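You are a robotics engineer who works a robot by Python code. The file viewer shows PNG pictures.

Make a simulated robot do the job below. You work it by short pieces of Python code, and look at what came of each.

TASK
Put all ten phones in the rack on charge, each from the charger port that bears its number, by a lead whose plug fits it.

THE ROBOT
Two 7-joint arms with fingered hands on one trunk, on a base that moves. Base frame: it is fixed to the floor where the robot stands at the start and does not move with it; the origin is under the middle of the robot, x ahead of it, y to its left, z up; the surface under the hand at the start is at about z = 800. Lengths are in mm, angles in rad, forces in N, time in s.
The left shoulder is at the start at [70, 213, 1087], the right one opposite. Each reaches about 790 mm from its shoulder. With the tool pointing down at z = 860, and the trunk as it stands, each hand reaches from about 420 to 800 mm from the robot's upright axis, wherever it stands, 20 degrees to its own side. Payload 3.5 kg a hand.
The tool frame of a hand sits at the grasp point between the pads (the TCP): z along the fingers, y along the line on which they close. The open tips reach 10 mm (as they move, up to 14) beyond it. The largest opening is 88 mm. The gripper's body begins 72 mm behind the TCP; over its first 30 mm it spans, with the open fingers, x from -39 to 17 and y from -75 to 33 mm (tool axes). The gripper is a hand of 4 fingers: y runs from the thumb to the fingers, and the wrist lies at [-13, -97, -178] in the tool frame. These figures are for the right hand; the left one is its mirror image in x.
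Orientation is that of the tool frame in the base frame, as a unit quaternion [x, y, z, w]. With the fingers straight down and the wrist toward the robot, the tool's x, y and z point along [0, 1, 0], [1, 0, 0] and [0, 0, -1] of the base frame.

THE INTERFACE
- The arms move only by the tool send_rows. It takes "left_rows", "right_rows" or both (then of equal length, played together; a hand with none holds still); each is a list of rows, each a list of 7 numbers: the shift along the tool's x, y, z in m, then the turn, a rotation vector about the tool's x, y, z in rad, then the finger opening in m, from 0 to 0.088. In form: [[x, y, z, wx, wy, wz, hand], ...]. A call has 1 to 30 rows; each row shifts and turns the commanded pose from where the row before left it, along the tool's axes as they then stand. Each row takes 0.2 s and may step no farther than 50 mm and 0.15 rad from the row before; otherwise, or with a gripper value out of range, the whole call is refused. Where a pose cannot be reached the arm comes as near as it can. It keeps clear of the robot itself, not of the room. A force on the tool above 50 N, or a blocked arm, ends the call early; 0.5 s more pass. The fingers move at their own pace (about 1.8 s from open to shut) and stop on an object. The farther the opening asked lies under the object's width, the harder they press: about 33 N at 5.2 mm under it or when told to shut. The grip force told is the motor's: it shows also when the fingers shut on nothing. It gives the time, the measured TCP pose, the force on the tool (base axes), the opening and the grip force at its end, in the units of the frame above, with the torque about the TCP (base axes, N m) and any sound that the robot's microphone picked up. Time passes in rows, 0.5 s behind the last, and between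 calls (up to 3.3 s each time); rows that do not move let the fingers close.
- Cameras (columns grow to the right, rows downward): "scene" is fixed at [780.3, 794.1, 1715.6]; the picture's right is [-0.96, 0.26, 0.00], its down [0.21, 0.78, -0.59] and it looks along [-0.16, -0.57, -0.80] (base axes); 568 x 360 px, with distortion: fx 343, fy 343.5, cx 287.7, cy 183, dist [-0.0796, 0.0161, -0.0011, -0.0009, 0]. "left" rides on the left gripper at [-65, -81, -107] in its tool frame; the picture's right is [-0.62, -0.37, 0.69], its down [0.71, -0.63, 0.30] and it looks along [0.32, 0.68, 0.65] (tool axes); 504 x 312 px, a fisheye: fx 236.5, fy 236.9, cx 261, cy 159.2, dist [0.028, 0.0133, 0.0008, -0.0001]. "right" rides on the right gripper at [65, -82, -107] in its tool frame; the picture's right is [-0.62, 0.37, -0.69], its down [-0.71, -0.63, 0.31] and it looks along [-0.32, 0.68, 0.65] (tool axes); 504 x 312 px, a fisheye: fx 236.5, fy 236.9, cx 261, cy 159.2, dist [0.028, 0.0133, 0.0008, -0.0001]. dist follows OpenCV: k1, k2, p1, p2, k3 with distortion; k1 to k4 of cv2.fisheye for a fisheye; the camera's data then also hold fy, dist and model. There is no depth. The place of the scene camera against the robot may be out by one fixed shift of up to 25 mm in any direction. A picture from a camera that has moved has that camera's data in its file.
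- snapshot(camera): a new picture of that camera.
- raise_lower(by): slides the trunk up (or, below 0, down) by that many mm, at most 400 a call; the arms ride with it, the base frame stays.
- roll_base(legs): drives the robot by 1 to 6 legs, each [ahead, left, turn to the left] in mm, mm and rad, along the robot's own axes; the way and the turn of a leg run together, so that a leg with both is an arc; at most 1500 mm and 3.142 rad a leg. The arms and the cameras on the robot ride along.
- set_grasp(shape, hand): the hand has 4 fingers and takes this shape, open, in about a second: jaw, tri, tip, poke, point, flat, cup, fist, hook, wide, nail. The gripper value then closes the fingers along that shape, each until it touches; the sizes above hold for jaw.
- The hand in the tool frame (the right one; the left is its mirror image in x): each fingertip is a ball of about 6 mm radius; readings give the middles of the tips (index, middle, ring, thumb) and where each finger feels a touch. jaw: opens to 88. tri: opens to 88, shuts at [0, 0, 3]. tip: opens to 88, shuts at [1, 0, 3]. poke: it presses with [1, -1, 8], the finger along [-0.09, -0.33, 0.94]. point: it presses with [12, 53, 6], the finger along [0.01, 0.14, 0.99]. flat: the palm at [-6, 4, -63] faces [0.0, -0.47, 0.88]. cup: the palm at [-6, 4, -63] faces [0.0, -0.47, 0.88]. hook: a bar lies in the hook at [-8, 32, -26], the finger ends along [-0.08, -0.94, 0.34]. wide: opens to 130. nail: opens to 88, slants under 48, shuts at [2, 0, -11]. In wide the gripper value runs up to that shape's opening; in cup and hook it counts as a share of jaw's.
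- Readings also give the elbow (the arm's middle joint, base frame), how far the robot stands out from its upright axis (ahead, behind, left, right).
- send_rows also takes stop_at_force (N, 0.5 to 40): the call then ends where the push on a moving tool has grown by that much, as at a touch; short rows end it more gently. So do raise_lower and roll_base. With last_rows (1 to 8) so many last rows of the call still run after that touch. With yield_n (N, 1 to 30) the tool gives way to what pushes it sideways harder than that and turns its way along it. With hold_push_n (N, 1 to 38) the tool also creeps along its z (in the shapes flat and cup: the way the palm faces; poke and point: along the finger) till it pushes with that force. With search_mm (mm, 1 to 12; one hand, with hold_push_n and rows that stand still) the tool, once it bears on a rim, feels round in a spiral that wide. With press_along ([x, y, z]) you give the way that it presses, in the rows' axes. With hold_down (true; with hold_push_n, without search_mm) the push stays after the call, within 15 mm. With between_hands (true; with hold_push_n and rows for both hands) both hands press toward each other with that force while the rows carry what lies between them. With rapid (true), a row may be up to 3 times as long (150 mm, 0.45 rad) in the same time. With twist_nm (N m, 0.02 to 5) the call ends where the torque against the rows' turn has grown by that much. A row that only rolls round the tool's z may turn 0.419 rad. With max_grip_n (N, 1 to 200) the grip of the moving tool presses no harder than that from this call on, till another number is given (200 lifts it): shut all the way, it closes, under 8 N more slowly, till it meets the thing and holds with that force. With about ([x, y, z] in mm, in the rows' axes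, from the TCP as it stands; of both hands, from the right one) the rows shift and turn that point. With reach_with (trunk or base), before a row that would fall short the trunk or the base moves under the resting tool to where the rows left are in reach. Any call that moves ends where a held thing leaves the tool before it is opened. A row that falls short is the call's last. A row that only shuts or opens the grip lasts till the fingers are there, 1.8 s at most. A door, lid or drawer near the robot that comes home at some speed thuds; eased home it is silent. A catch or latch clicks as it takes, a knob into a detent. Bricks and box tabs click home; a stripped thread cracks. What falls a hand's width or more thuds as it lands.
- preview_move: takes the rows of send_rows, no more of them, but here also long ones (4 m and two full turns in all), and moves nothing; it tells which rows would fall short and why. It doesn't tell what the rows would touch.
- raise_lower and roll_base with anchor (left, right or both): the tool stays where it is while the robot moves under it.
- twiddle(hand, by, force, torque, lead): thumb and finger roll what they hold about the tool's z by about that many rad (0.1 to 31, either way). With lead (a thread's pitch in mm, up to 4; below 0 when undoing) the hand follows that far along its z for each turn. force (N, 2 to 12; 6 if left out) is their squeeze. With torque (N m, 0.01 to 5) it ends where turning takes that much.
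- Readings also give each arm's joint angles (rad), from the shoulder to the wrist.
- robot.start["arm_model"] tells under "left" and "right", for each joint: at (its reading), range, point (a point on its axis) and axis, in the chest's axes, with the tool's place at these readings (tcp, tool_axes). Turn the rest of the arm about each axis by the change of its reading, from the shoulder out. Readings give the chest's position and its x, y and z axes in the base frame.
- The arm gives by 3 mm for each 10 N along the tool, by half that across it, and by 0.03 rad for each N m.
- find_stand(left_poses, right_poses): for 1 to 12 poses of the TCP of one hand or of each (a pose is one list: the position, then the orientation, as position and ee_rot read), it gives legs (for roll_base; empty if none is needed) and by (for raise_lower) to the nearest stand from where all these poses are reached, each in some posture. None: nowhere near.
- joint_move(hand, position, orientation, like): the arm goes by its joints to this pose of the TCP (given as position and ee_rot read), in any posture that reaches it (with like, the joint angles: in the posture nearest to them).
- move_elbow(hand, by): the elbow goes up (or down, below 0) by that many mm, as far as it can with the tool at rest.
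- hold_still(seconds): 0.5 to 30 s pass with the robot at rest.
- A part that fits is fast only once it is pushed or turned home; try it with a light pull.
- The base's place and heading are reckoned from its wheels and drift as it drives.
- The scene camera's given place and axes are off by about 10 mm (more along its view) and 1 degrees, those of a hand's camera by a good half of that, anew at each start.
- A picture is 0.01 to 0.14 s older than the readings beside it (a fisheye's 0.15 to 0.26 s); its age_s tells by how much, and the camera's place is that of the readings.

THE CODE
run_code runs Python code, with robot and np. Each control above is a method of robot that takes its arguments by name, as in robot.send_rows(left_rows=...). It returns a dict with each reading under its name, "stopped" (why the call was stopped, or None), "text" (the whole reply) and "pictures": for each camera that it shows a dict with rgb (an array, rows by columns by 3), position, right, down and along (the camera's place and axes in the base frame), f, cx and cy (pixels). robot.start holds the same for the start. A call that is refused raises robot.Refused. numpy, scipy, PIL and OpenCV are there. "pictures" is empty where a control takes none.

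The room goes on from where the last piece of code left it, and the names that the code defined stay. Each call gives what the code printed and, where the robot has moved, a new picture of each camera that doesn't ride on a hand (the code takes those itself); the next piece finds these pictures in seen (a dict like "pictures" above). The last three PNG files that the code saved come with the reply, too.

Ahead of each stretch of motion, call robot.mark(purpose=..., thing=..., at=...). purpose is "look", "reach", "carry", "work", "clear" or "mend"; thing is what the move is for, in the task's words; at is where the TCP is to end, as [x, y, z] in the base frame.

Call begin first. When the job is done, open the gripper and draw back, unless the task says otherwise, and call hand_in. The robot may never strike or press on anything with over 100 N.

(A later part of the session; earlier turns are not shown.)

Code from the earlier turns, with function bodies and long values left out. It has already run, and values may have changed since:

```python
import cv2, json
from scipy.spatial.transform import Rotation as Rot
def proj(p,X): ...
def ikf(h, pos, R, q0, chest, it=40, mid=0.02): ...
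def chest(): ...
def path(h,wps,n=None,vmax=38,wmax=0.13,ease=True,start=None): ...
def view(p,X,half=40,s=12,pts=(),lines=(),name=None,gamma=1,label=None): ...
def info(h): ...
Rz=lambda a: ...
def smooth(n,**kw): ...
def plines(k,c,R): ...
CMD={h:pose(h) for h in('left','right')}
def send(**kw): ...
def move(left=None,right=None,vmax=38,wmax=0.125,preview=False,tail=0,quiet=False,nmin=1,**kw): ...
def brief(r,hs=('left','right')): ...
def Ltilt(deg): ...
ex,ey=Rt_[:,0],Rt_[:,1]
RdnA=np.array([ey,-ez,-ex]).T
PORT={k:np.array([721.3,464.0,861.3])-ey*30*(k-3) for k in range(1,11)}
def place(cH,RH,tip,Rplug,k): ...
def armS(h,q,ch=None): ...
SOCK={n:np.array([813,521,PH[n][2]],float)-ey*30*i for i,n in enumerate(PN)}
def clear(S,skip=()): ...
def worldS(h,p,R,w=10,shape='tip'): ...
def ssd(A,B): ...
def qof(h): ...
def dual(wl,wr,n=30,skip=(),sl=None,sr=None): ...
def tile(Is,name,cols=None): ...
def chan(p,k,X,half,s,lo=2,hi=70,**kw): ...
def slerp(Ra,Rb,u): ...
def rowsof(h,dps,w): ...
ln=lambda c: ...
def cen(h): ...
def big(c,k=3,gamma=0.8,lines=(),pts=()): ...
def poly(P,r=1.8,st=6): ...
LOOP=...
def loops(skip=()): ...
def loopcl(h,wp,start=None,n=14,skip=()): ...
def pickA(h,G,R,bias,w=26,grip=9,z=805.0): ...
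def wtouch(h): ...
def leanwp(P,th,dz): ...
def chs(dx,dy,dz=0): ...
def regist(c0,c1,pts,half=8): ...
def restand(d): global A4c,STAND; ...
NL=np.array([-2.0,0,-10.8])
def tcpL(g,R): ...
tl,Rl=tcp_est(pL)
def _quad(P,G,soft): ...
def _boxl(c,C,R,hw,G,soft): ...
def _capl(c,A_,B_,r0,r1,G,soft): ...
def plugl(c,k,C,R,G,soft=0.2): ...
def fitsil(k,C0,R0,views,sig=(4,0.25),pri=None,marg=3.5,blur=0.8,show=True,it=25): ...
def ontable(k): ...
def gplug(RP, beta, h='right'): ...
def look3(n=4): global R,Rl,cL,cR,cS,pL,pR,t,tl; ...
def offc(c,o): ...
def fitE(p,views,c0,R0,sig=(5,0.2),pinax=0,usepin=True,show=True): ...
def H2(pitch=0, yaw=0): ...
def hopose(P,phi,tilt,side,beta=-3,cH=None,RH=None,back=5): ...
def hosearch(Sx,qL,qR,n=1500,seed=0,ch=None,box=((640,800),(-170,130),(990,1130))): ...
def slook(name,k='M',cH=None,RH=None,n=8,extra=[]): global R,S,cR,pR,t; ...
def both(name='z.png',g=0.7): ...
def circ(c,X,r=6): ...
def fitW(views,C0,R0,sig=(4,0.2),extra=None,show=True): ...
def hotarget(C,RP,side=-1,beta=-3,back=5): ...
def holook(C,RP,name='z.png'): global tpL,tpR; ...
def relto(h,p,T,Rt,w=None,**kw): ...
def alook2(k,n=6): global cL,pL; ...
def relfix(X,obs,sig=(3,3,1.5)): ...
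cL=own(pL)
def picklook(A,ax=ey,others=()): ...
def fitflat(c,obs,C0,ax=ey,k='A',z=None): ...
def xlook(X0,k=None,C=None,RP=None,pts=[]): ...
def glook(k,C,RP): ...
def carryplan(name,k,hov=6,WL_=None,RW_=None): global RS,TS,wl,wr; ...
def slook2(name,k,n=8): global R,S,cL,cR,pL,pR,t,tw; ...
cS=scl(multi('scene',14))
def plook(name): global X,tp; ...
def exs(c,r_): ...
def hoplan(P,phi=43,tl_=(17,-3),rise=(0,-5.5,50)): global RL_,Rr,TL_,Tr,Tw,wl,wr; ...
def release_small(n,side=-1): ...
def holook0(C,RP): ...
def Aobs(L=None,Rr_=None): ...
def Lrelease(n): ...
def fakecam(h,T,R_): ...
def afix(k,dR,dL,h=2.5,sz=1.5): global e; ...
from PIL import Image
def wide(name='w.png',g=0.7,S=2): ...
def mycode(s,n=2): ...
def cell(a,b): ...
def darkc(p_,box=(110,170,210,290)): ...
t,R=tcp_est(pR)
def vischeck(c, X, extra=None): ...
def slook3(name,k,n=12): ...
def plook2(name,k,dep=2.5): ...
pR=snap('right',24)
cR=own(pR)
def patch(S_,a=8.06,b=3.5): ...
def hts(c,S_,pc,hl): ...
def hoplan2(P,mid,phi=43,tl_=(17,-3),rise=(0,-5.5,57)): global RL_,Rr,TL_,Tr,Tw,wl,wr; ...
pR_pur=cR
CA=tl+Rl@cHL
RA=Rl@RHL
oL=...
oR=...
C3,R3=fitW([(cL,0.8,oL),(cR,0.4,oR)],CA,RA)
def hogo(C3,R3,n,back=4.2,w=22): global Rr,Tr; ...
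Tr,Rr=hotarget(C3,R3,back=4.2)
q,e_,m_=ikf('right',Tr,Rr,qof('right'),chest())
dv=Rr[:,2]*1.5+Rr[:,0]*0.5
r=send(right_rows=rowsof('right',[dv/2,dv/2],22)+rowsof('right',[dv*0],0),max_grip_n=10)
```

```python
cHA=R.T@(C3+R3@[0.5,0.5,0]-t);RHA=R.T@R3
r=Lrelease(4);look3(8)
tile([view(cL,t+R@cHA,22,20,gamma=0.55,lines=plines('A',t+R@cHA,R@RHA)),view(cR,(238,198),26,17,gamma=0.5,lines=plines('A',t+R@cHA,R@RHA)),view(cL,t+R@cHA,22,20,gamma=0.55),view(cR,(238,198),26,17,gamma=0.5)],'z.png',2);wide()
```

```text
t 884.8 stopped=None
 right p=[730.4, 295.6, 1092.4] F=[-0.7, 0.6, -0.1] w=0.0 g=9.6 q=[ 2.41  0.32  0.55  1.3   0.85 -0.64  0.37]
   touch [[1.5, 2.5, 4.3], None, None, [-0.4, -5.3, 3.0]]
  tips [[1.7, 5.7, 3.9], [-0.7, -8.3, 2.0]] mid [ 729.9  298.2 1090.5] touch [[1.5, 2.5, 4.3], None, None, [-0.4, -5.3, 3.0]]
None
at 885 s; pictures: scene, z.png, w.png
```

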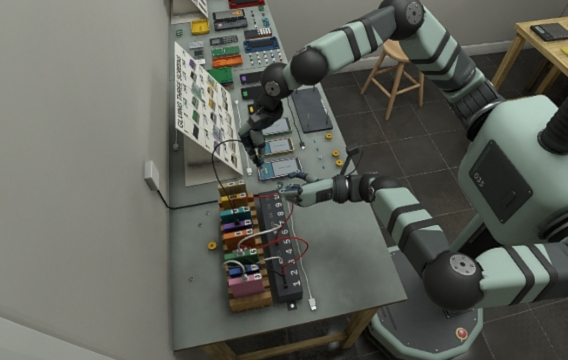

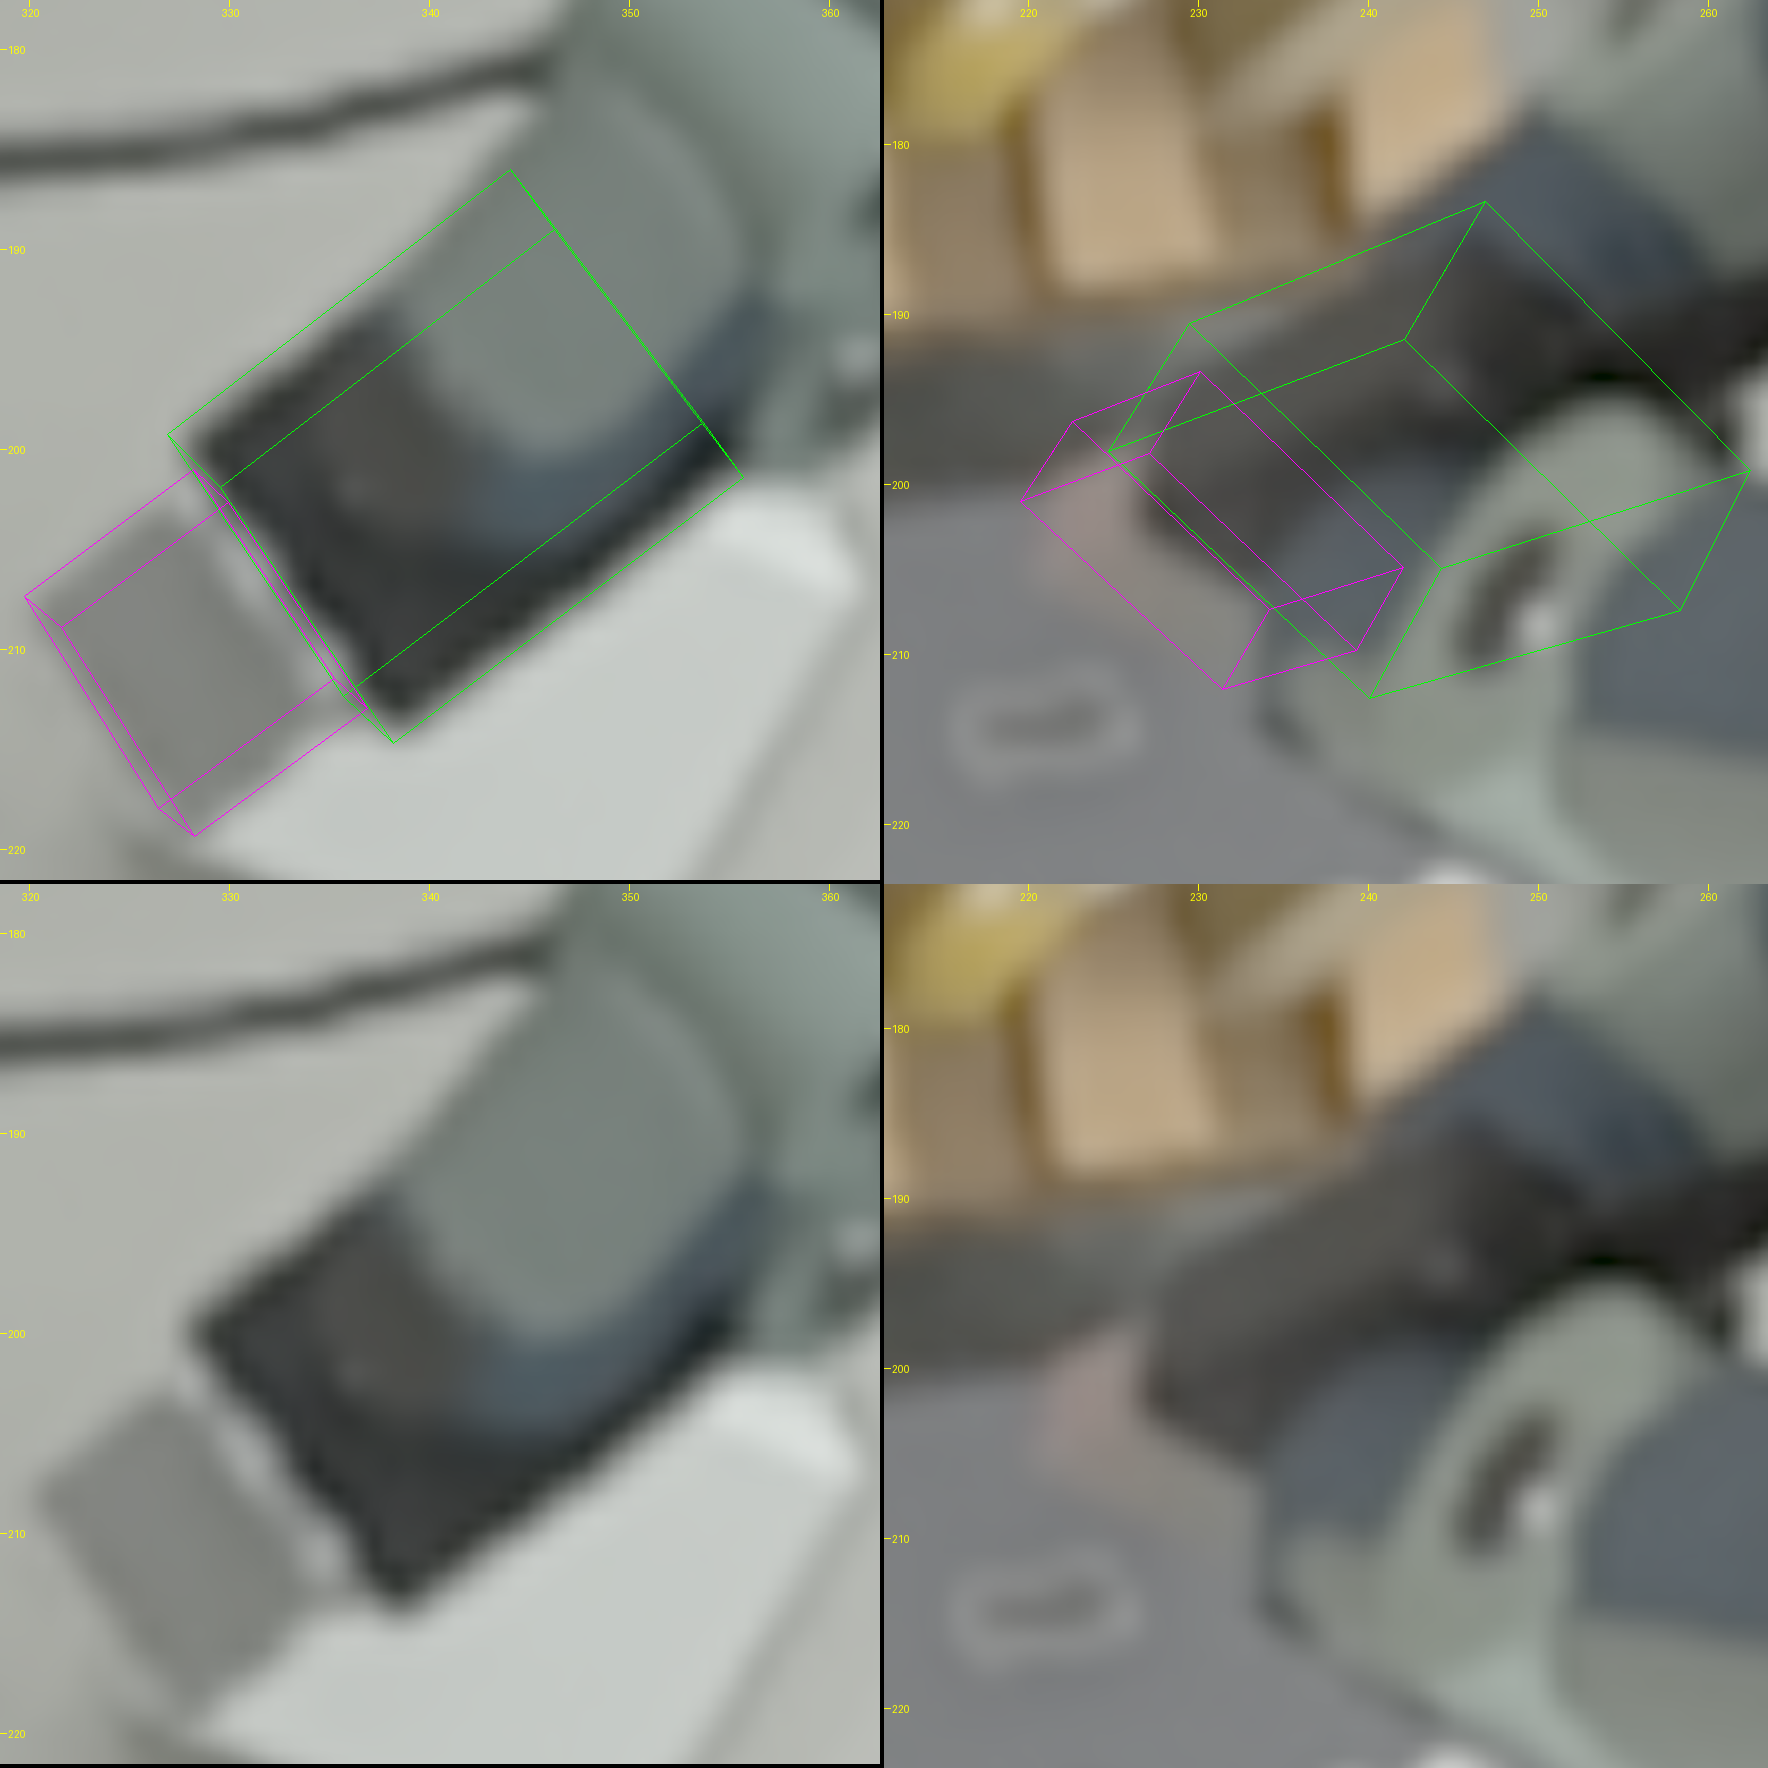

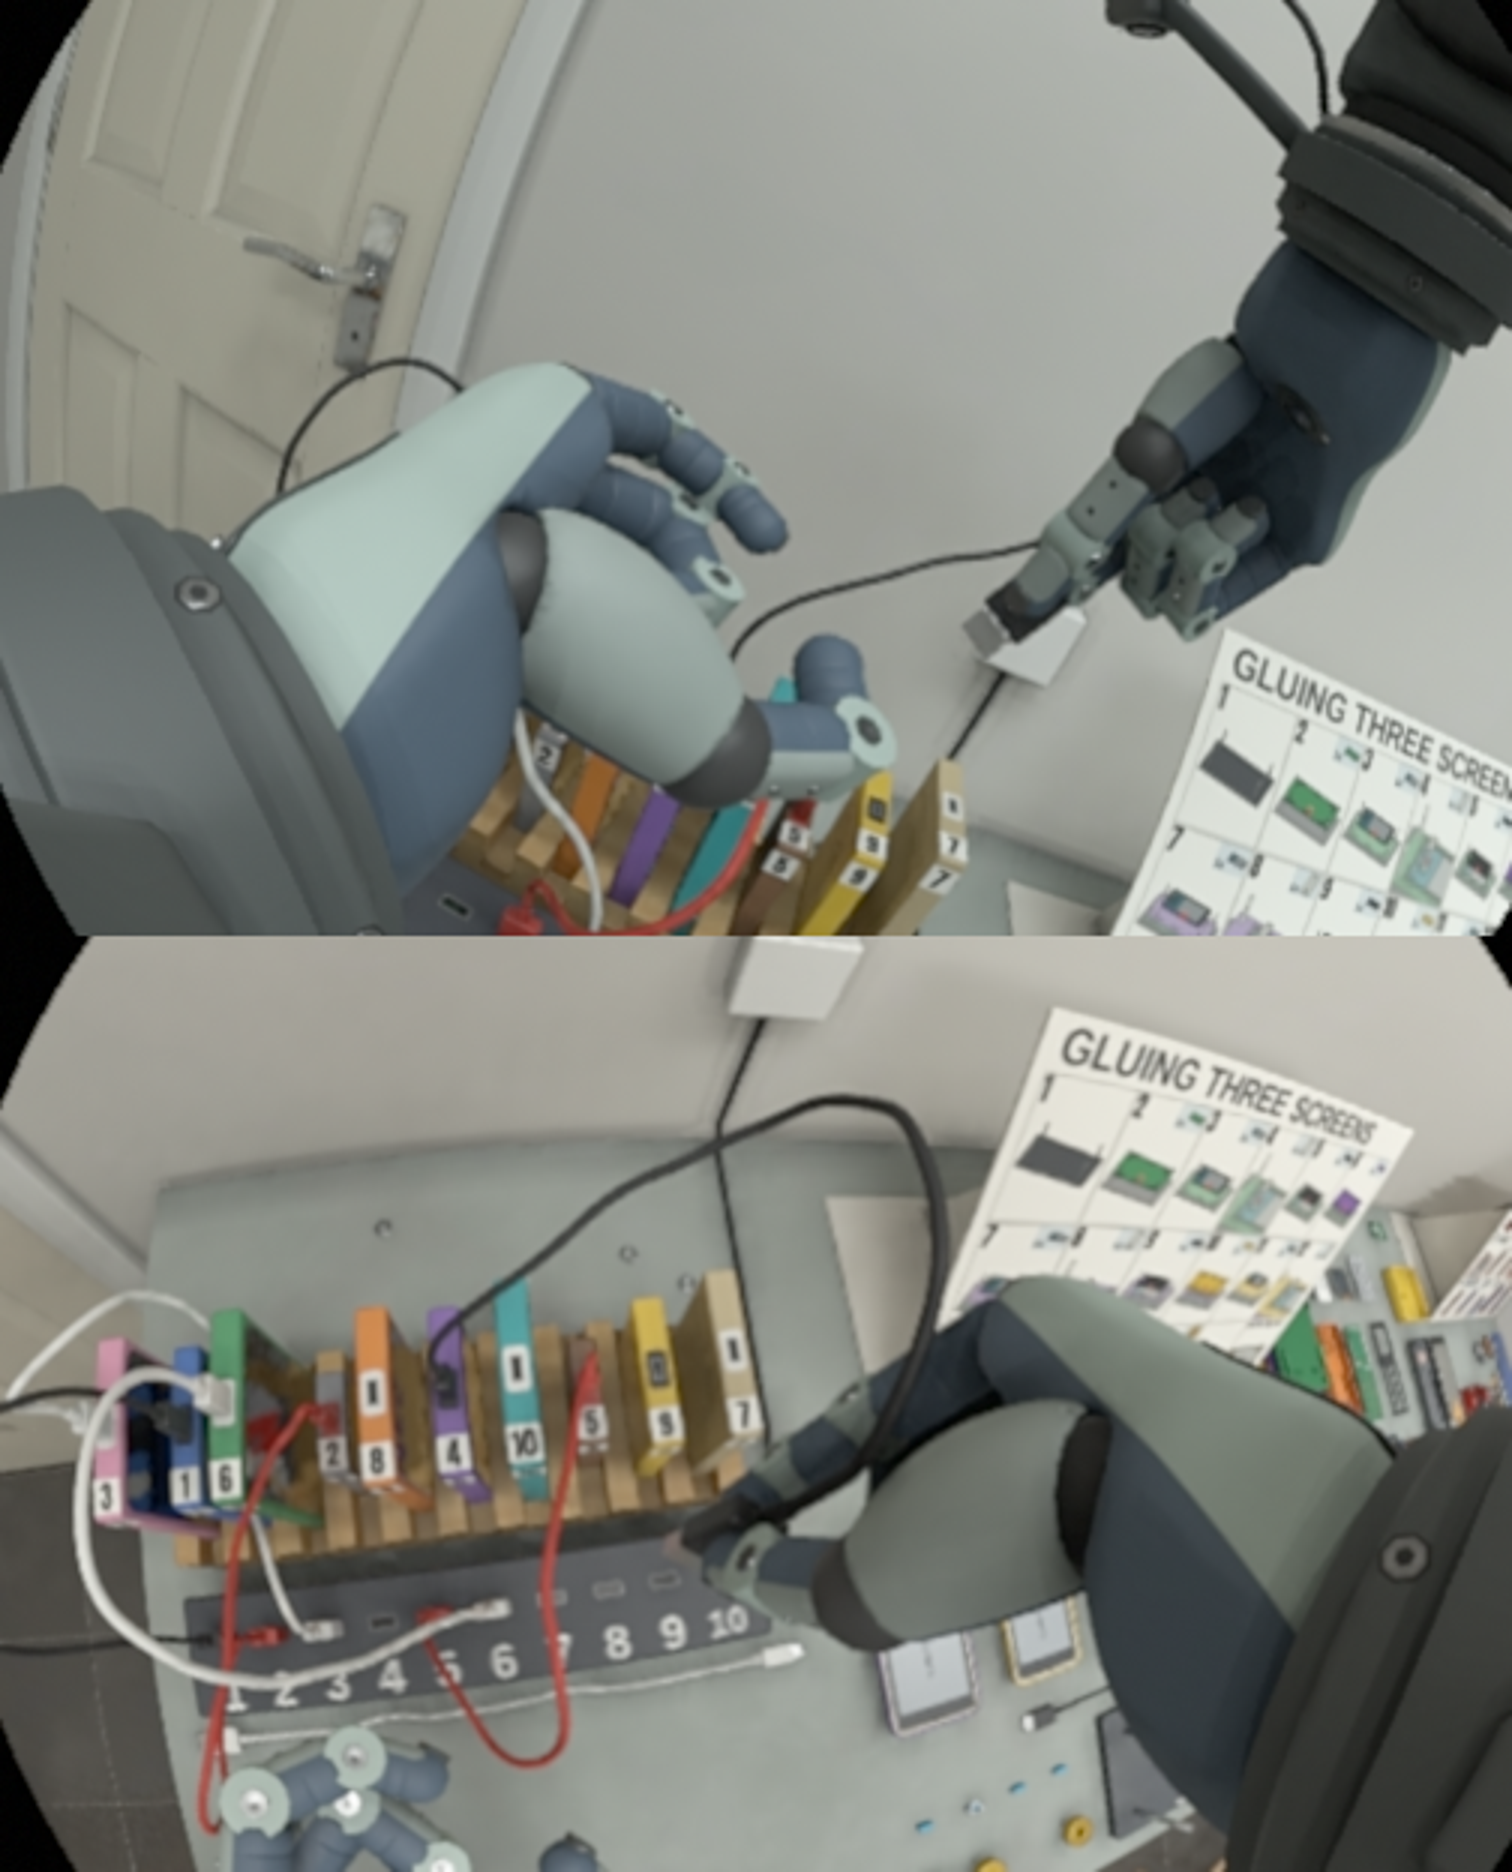

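```python
oR=Aobs({'+b-':(246.3,185),'+b+':(243.5,194),'+f-':(228.5,194),'+f+':(226.3,201.5),'+t+':(220.7,205),'+t-':(222,199.5)})+[((7.3,9.1,3.3),(-7.3,9.1,3.3),(232.5,205.5)),((6,18.5,2.25),(-6,18.5,2.25),(232,211.5))]
oL=Aobs({'+f+':(327.5,199.3),'-f-':(338.7,214.5),'+t+':(320.3,207.3),'-t-':(328.3,219),'-b-':(356.3,200.5)})
cHA,RHA=fitE(pR,[(cR,0.2,oR),(cL,1.0,oL)],cHA,RHA,pinax=2)
Th,Rh=place(cHA,RHA,PORT[4]+[0,0,8],RdnA,'A');print(Th,'\n',Rh)
qh=ikf('right',Th,Rh,qof('right'),chest());print(qh);SR=np.vstack([worldS('right',Th,Rh,3),armS('right',qh[0])]);print(clear(SR),{k:round(ssd(SR,poly(v))) for k,v in LOOP.items()})
for g_,yw,ti in [((620,580,875),0,40),((640,590,865),0,35),((650,585,860),-10,35),((620,560,850),0,45),((600,560,860),10,50),((655,580,845),-10,30)]:
    R_=Rz(np.radians(yw))@Ltilt(ti);T_=tcpL(g_,R_);c=fakecam('left',T_,R_);q,e_,m_=ikf('left',T_,R_,qof('left'),chest());SL=np.vstack([worldS('left',T_,R_,25,'nail'),armS('left',q)])
    S2=worldS('right',Th+[-86,4,40],Rh,3)
    print(g_,yw,ti,vischeck(c,PORT[4]+[0,0,4],SR),(c['position']-PORT[4]).round(),round(ssd(SL,SR)),round(ssd(SL,S2)),clear(SL),round(ssd(SL,loops())),round(m_,2))
```

```text
res [-0.2  0.   0.1 -0.1  0.4 -0.5  0.   0.3 -0.3 -0.1  0.2 -0.1 -0.  -0.3  0.3 -0.   0.  -0.5 -0.2  0.   0.5  0.2 -0.6  0.4] offs [ 0.   0.  -0.2 -0.5] 
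 c [ 0.4 -1.6  4.9] axis [-0.08 -0.05  1.  ] wide [ 0.98 -0.21  0.06] pinch in plug [-0.1 -1.9 -0.1]
[722.62 432.58 892.68] 
 [[ 0.25  0.97  0.06]
 [ 0.97 -0.25  0.06]
 [ 0.08  0.05 -1.  ]]
(array([ 2.06, -0.03,  0.55,  1.54,  0.66,  0.17,  0.28]), np.float64(1.2141759591084923e-13), np.float64(0.3682800428196511))
(np.float64(15.1), 'A5') {5: 5, 2: 17, 3: 23, 1: 80, 6: -10}
(620, 580, 875) 0 40 ([25.2, 13.3], 281, array([344.,  83.])) [-185.  168.  133.] 102 63 (np.float64(39.1), 'charger') 87 0.57
(640, 590, 865) 0 35 ([24.1, 13.5], 264, array([364.,  69.])) [-166.  167.  124.] 91 64 (np.float64(32.5), 'charger') 80 0.64
(650, 585, 860) -10 35 ([22.7, 13.9], 260, array([341.,  65.])) [-153.  176.  119.] 91 75 (np.float64(20.9), 'charger') 67 0.65
(620, 560, 850) 0 45 ([27.0, 14.4], 264, array([332.,  76.])) [-185.  158.  106.] 104 72 (np.float64(26.6), 'charger') 80 0.45
(600, 560, 860) 10 50 ([28.5, 14.2], 282, array([344.,  92.])) [-210.  153.  113.] 114 73 (np.float64(43.6), 'table') 100 0.35
(655, 580, 845) -10 30 ([24.0, 14.2], 242, array([339.,  45.])) [-150.  161.  105.] 82 73 (np.float64(15.3), 'charger') 63 0.64
at 885 s; pictures: none, as the robot has not moved
```

```python
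RLw=Rz(np.radians(-10))@Ltilt(35);TLw=tcpL((648,587,862),RLw)
p0,R0=CMD['right'];pl0,Rl0=CMD['left'];print(pl0)
wl=[(np.array([625,440,1095.]),slerp(Rl0,RLw,.3),22),(np.array([590,560,1030.]),slerp(Rl0,RLw,.7),20),(np.array([615,590,905.]),RLw,19),(TLw,RLw,19)]
wr=[(np.array([705,325,1090.]),slerp(R0,Rh,.2),0),(np.array([650,385,1065.]),slerp(R0,Rh,.6),0),(np.array([622,430,1000.]),slerp(R0,Rh,.95),0),(np.array([625,440,940.]),Rh,0),(np.array([652,440,908.]),Rh,0)]
dual(wl,wr);print(loopcl('right',wr),loopcl('left',wl))
f_,L_=path('right',wr,start=CMD['right']);print([{k:round(ssd(worldS('right',*f_(u)),poly(LOOP[k]))) for k in (2,5,6)} for u in np.linspace(.4,1,7)])
tx=move(left=wl,right=wr,preview=True,nmin=20)
```

```text
[ 685.69  355.08 1082.86]
mutual 54 at 0; dist [ 73.  90. 107. 118. 129. 147. 153. 147. 152. 154. 153.]
  left clear 25.0 ('charger', 1.0) ikerr 0.1 margin 0.19 [ 1.53  0.77  1.13  1.75  0.24  0.14 -0.74]
  right clear 41.3 ('charger', 1.0) ikerr 0.0 margin 0.36 [ 2.2  -0.04  0.61  1.87  0.75  0.28  0.49]
[91, 82, 74, 64, 61, 64, 65, 63, 60, 51, 42, 38, 33, 24] [56, 63, 73, 82, 84, 75, 79, 93, 91, 88, 92, 97, 84, 70]
[{2: 102, 5: 66, 6: 83}, {2: 83, 5: 64, 6: 72}, {2: 66, 5: 64, 6: 61}, {2: 50, 5: 63, 6: 58}, {2: 40, 5: 53, 6: 54}, {2: 35, 5: 41, 6: 48}, {2: 31, 5: 24, 6: 30}]
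20 every row is in reach
left fingertips at the last pose, as now bent (base frame): [[667.0, 584.0, 861.0], [650.0, 612.0, 880.0], [651.0, 628.0, 878.0], [629.0, 593.0, 861.0]]
right fingertips at the last pose, as now bent (base frame): [[658.0, 439.0, 904.0], [645.0, 429.0, 956.0], [639.0, 416.0, 961.0], [644.0, 440.0, 905.0]]
at 885 s; pictures: scene
```

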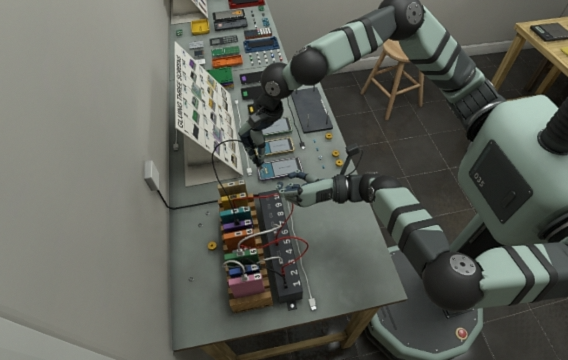

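```python
wr=[(np.array([708,325,1090.]),slerp(R0,Rh,.2),0),(np.array([662,385,1062.]),slerp(R0,Rh,.6),0),(np.array([640,428,1000.]),slerp(R0,Rh,.95),0),(np.array([642,440,942.]),Rh,0),(np.array([662,440,908.]),Rh,0)]
print(loopcl('right',wr))
robot.mark(purpose='carry',thing='large plug of the lead for phone 4, to port 4',at=Th.round().tolist())
r=smooth(22,left=wl,right=wr,tail=1,max_grip_n=9);print(r.get('heard'));info('right')
look3(4);wide();tile([view(cS,(720,430,940),56,8,gamma=0.7),view(cR,(238,198),26,17,gamma=0.5,lines=plines('A',t+R@cHA,R@RHA))],'z.png',2)
```

```text
[91, 82, 75, 64, 58, 58, 60, 58, 48, 42, 35, 31, 27, 20]
t 890.3 stopped=None
 left p=[647.4, 582.3, 851.8] F=[-0.4, 0.6, -0.2] w=19.7 g=0.0 q=[ 1.51  0.78  1.16  1.76  0.26  0.16 -0.74]
 right p=[660.9, 439.1, 908.2] F=[-0.6, -0.1, 0.4] w=0.6 g=9.1 q=[ 2.2  -0.02  0.6   1.85  0.74  0.27  0.46]
   touch [[-0.1, 2.8, 4.1], None, None, [-0.8, -4.9, 3.1]]
  err left [ 0.4 -0.2 -0.2] [-0.1  0.1  0. ]
  err right [-1.1 -0.9  0.2] [0.  0.2 0.3]
None
  tips [[1.1, 6.1, 4.4], [-1.9, -9.0, 2.4]] mid [659.6 439.3 904.7] touch [[-0.1, 2.8, 4.1], None, None, [-0.8, -4.9, 3.1]]
at 890 s; pictures: scene, w.png, z.png
```

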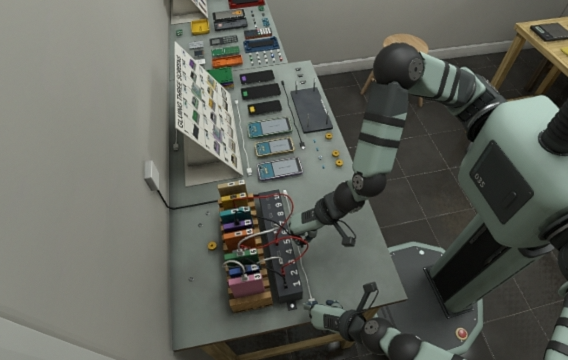

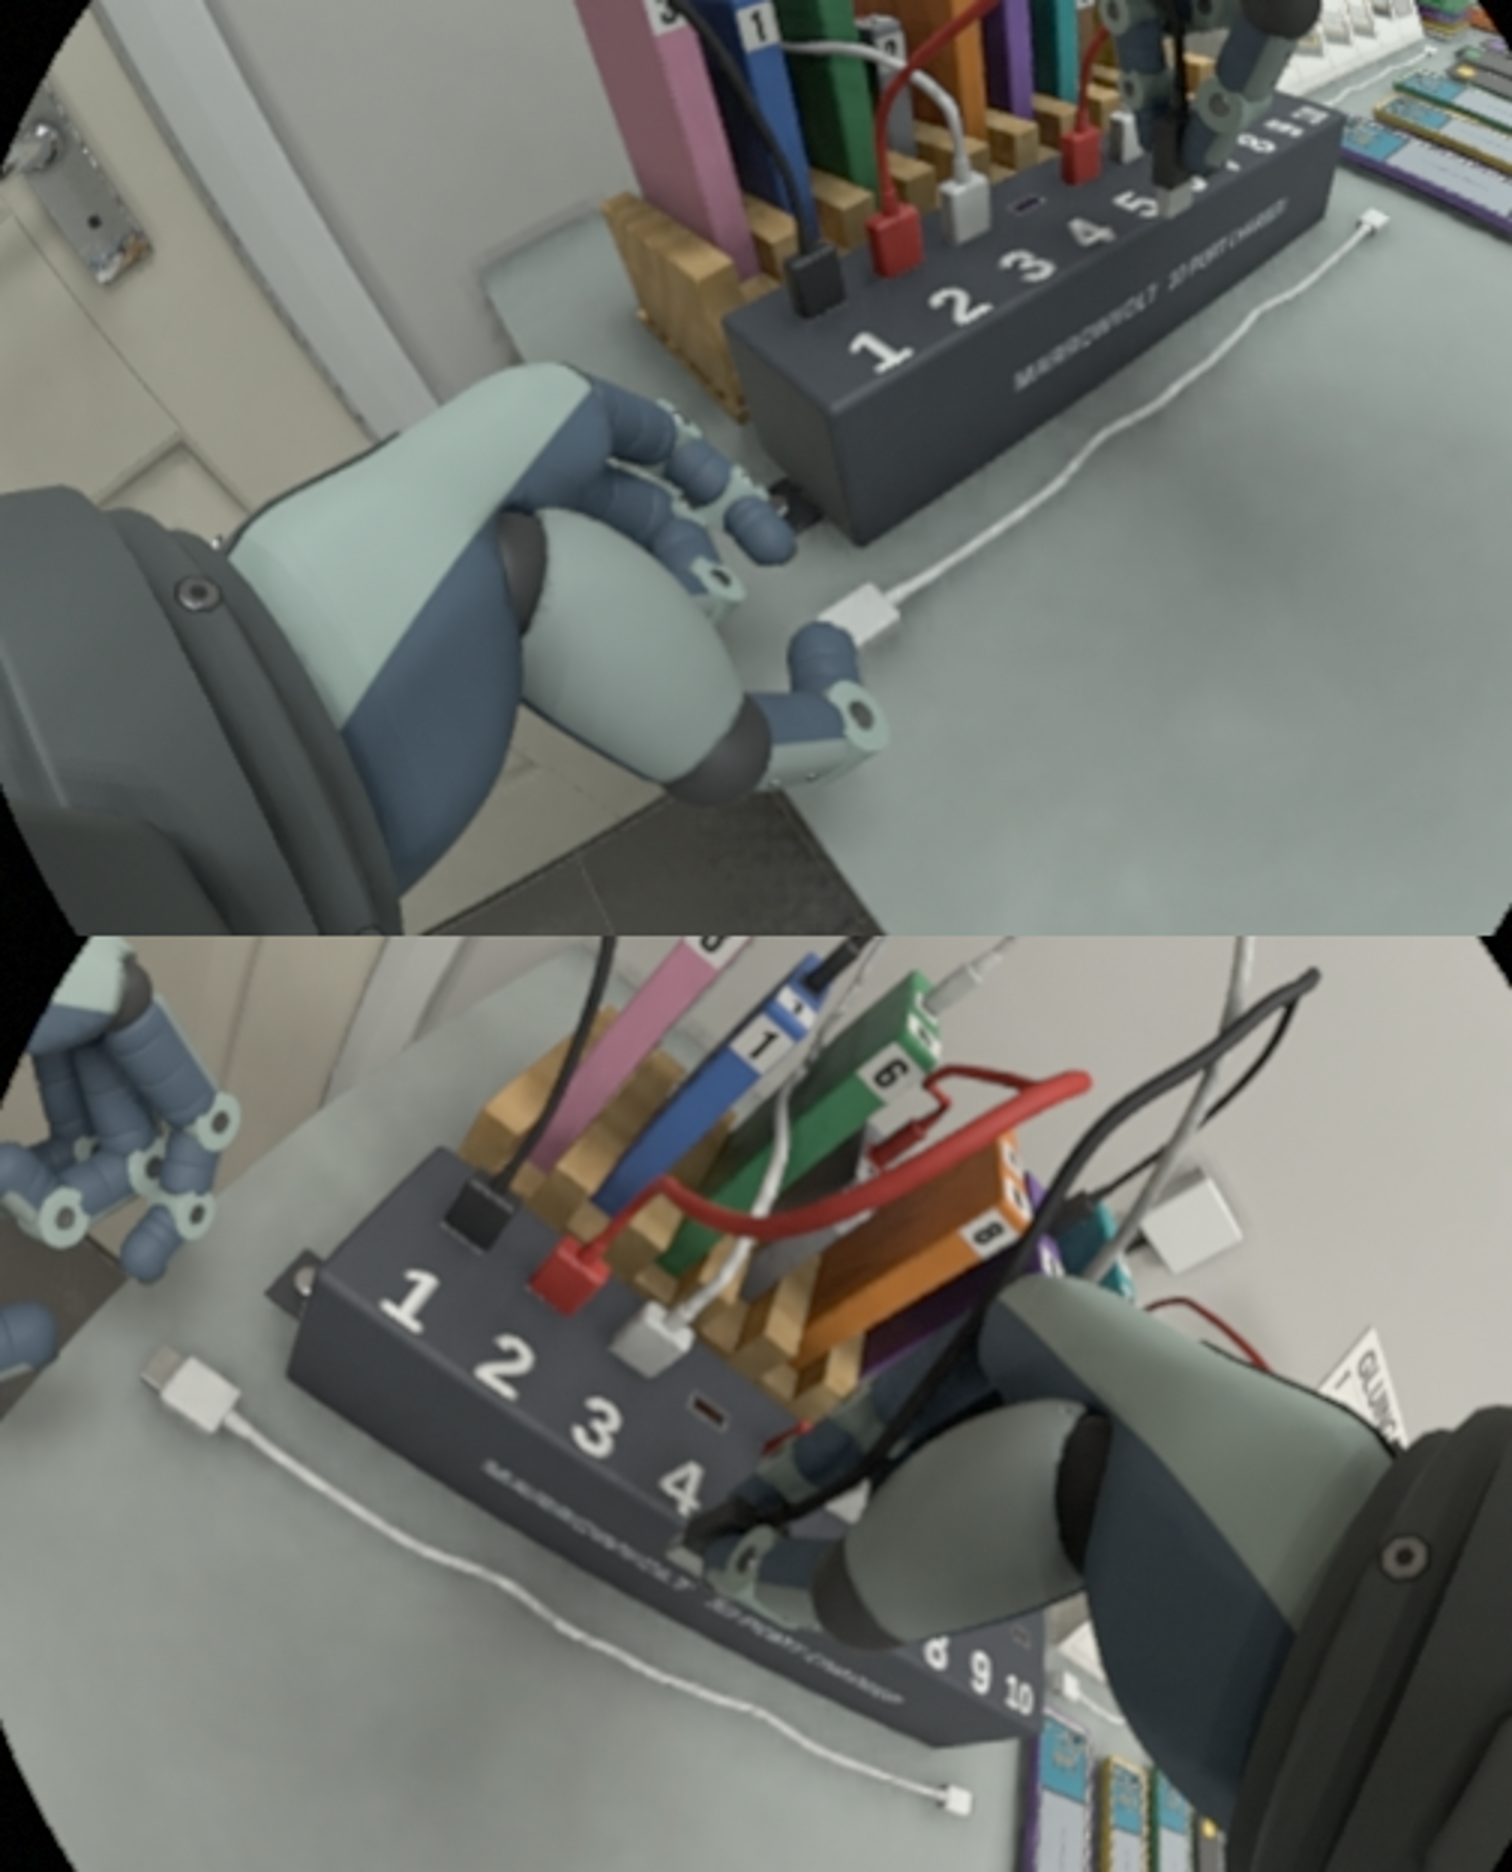

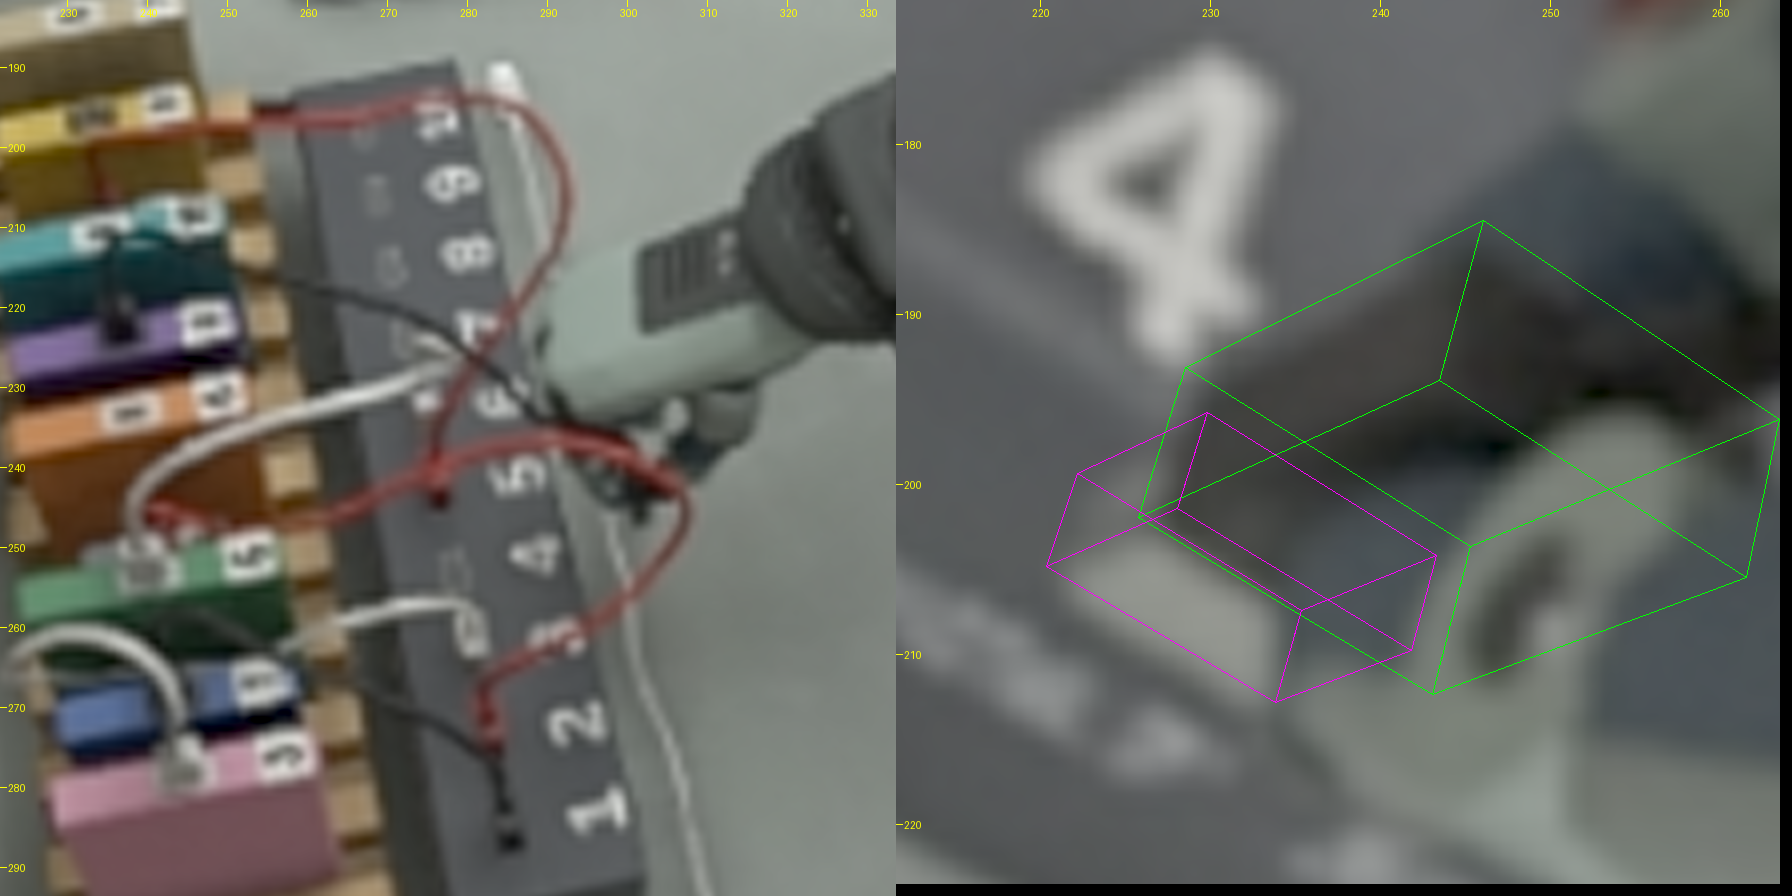

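```python
cHA=cHA+[-0.8,-0.2,0]
Th,Rh=place(cHA,RHA,PORT[4]+[0,0,7],RdnA,'A')
r=move(right=[(np.array([695,438,901.]),Rh,0),(Th+[-6,1,3],Rh,0),(Th,Rh,0)],nmin=9,tail=2);info('right');print(r.get('heard'))
alook2(4);wide()
```

```text
t 892.6 stopped=None
 right p=[722.4, 432.4, 891.0] F=[0.17, 0.1, -0.21] w=0.6 g=9.0 q=[ 2.07 -0.04  0.53  1.56  0.64  0.18  0.29]
   touch [[1.8, 3.5, 3.9], None, None, [-1.4, -4.9, 3.1]]
  err right [-0.6 -0.9 -0.8] [0.  0.2 0.3]
  tips [[1.1, 6.1, 4.4], [-1.9, -9.0, 2.4]] mid [721.1 432.6 887.5] touch [[1.8, 3.5, 3.9], None, None, [-1.4, -4.9, 3.1]]
None
tip-port [-0.4 -0.2  6.8] rot [0.1 0.3 0.2]
at 893 s; pictures: scene, z.png, w.png
```

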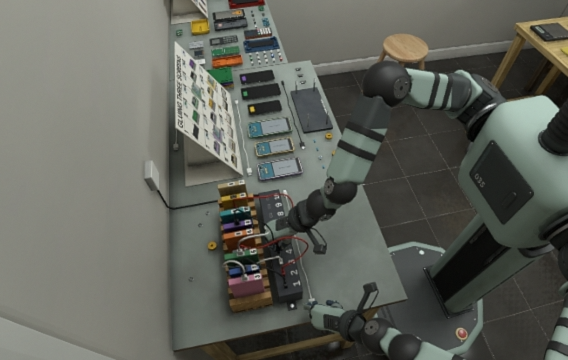

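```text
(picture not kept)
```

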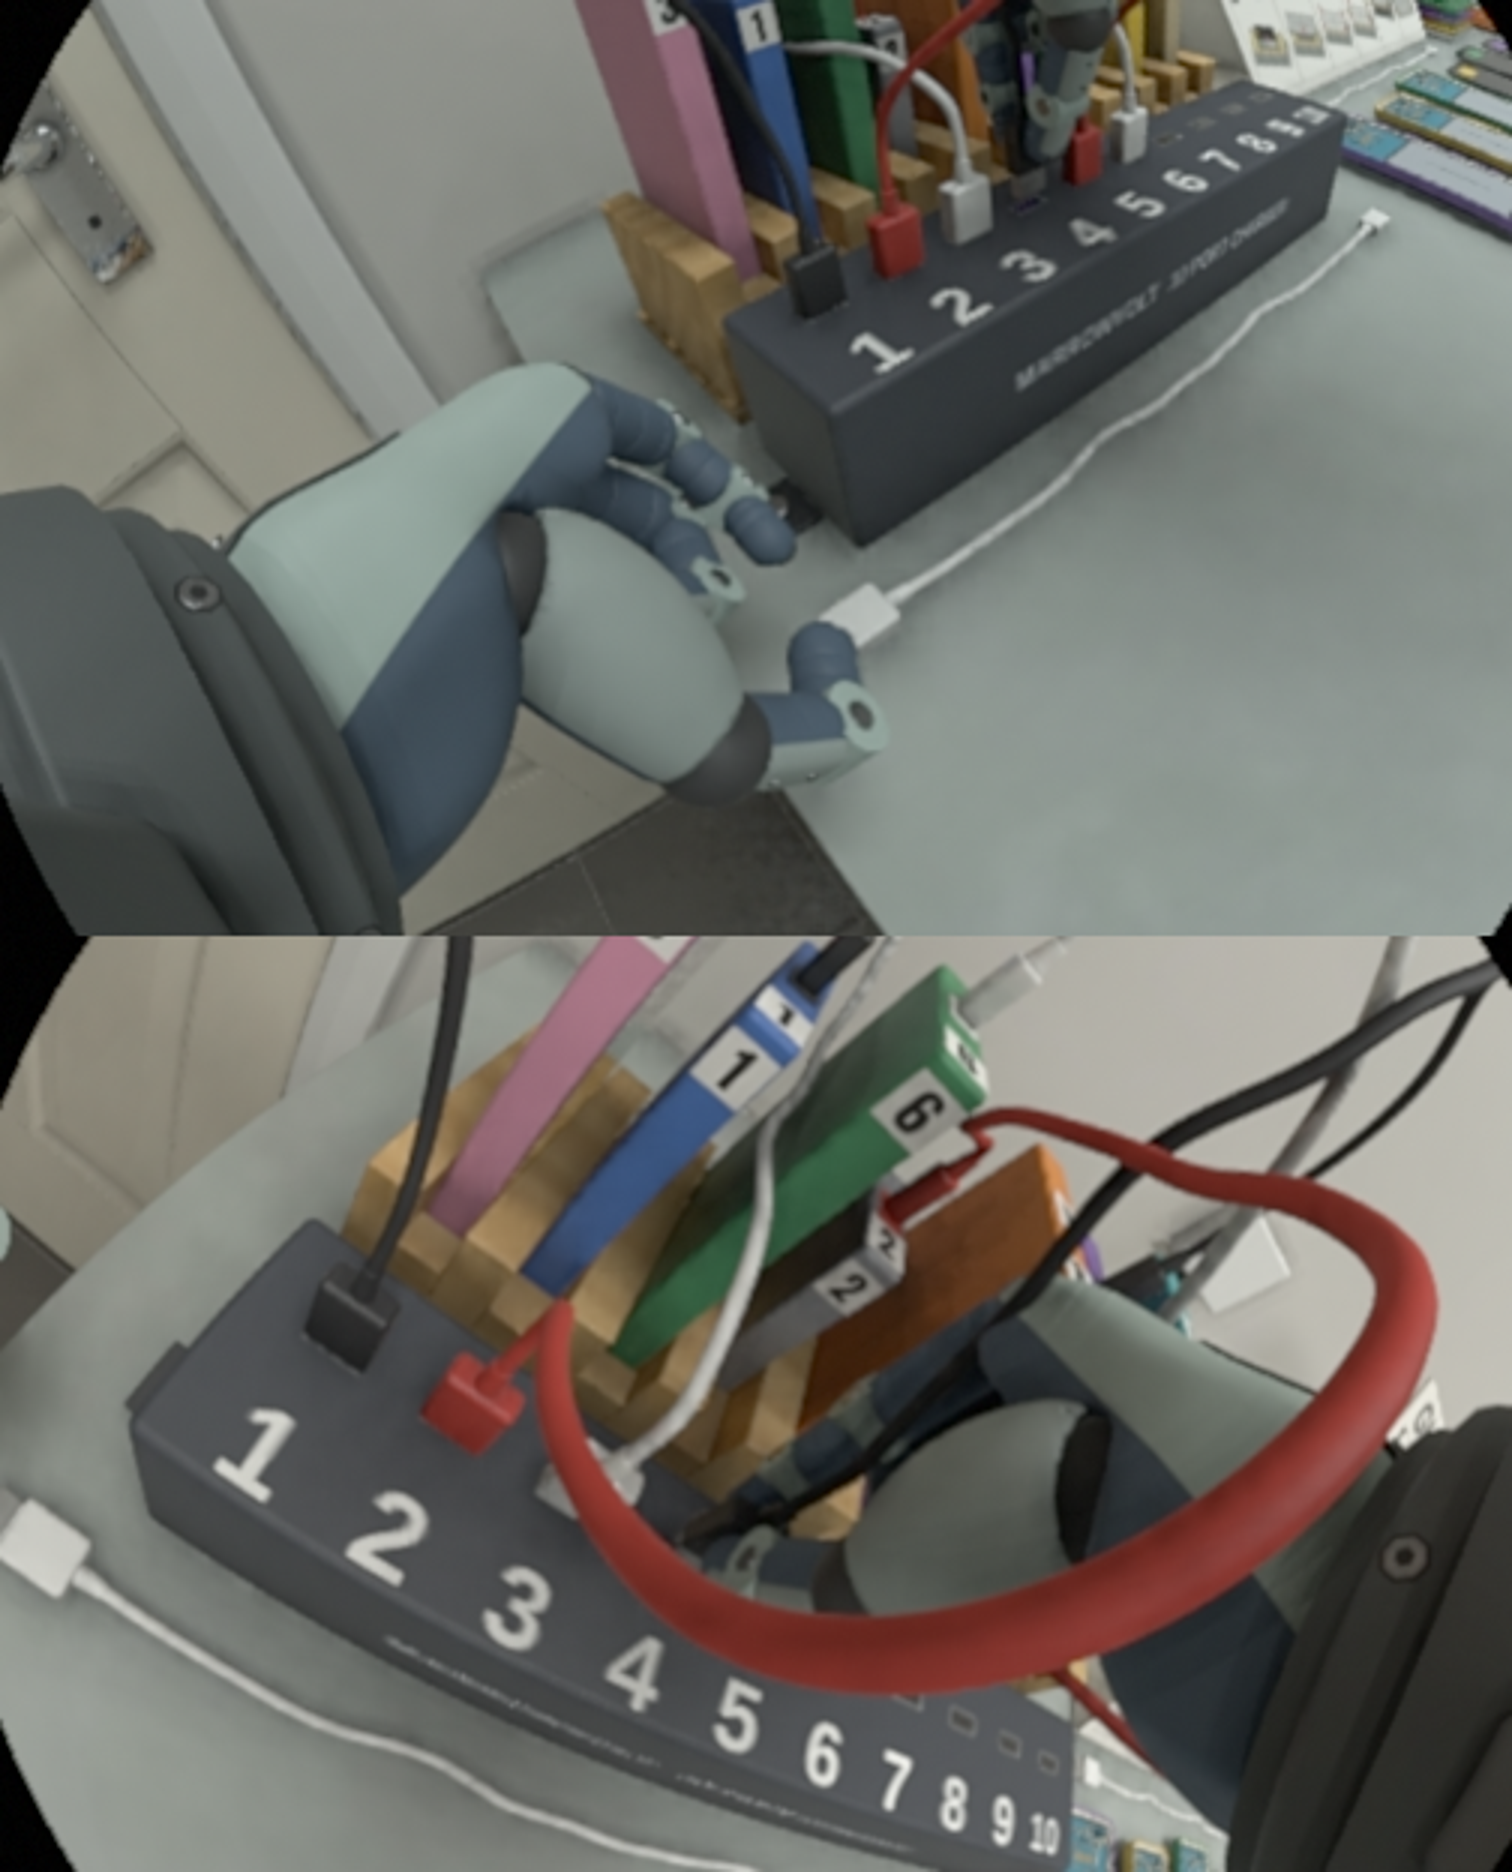

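```python
def ortho(c,O,half=45,s=10,z=None):
    z=O[2] if z is None else z
    a=np.arange(-half,half,1/s);G=O+(-a[:,None,None])*ex+(-a[None,:,None])*ey;G[...,2]=z
    uv=proj(c,G.reshape(-1,3)).reshape(len(a),len(a),2).astype(np.float32)
    return cv2.remap(np.asarray(c['rgb'],np.float32),uv[...,0],uv[...,1],cv2.INTER_CUBIC)
O=PORT[4]-15*ex
oL_,oR_=ortho(cL,O),ortho(cR,O)
def sh2(a,b,box,rng=30):
    y0,y1,x0,x1=box;T=a[y0:y1,x0:x1].mean(2);I=b[y0-rng:y1+rng,x0-rng:x1+rng].mean(2)
    m=cv2.matchTemplate(I,T,cv2.TM_CCOEFF_NORMED);j,i=np.unravel_index(m.argmax(),m.shape);return (-(j-rng)/10,-(i-rng)/10,round(float(m.max()),2))
for cx in (150,450,750): print(sh2(oL_,oR_,(520,720,cx-100,cx+100)))
tile([Image.fromarray((255*(np.clip(o,0,255)/255)**.6).astype(np.uint8)) for o in (oL_,oR_)],'z.png',2)
for c in (cR,cL): print(np.stack([proj(c,PORT[4]+e_)-proj(c,PORT[4]) for e_ in np.eye(3)],1))
```

```text
(np.float64(0.5), np.float64(1.2), 0.95)
(np.float64(0.3), np.float64(1.2), 0.93)
(np.float64(0.3), np.float64(1.1), 0.95)
[[ 0.33 -1.1   0.77]
 [-1.2  -0.6  -0.32]]
[[-0.71 -0.6  -0.01]
 [-0.28  0.31 -0.83]]
at 893 s; pictures: z.png
```

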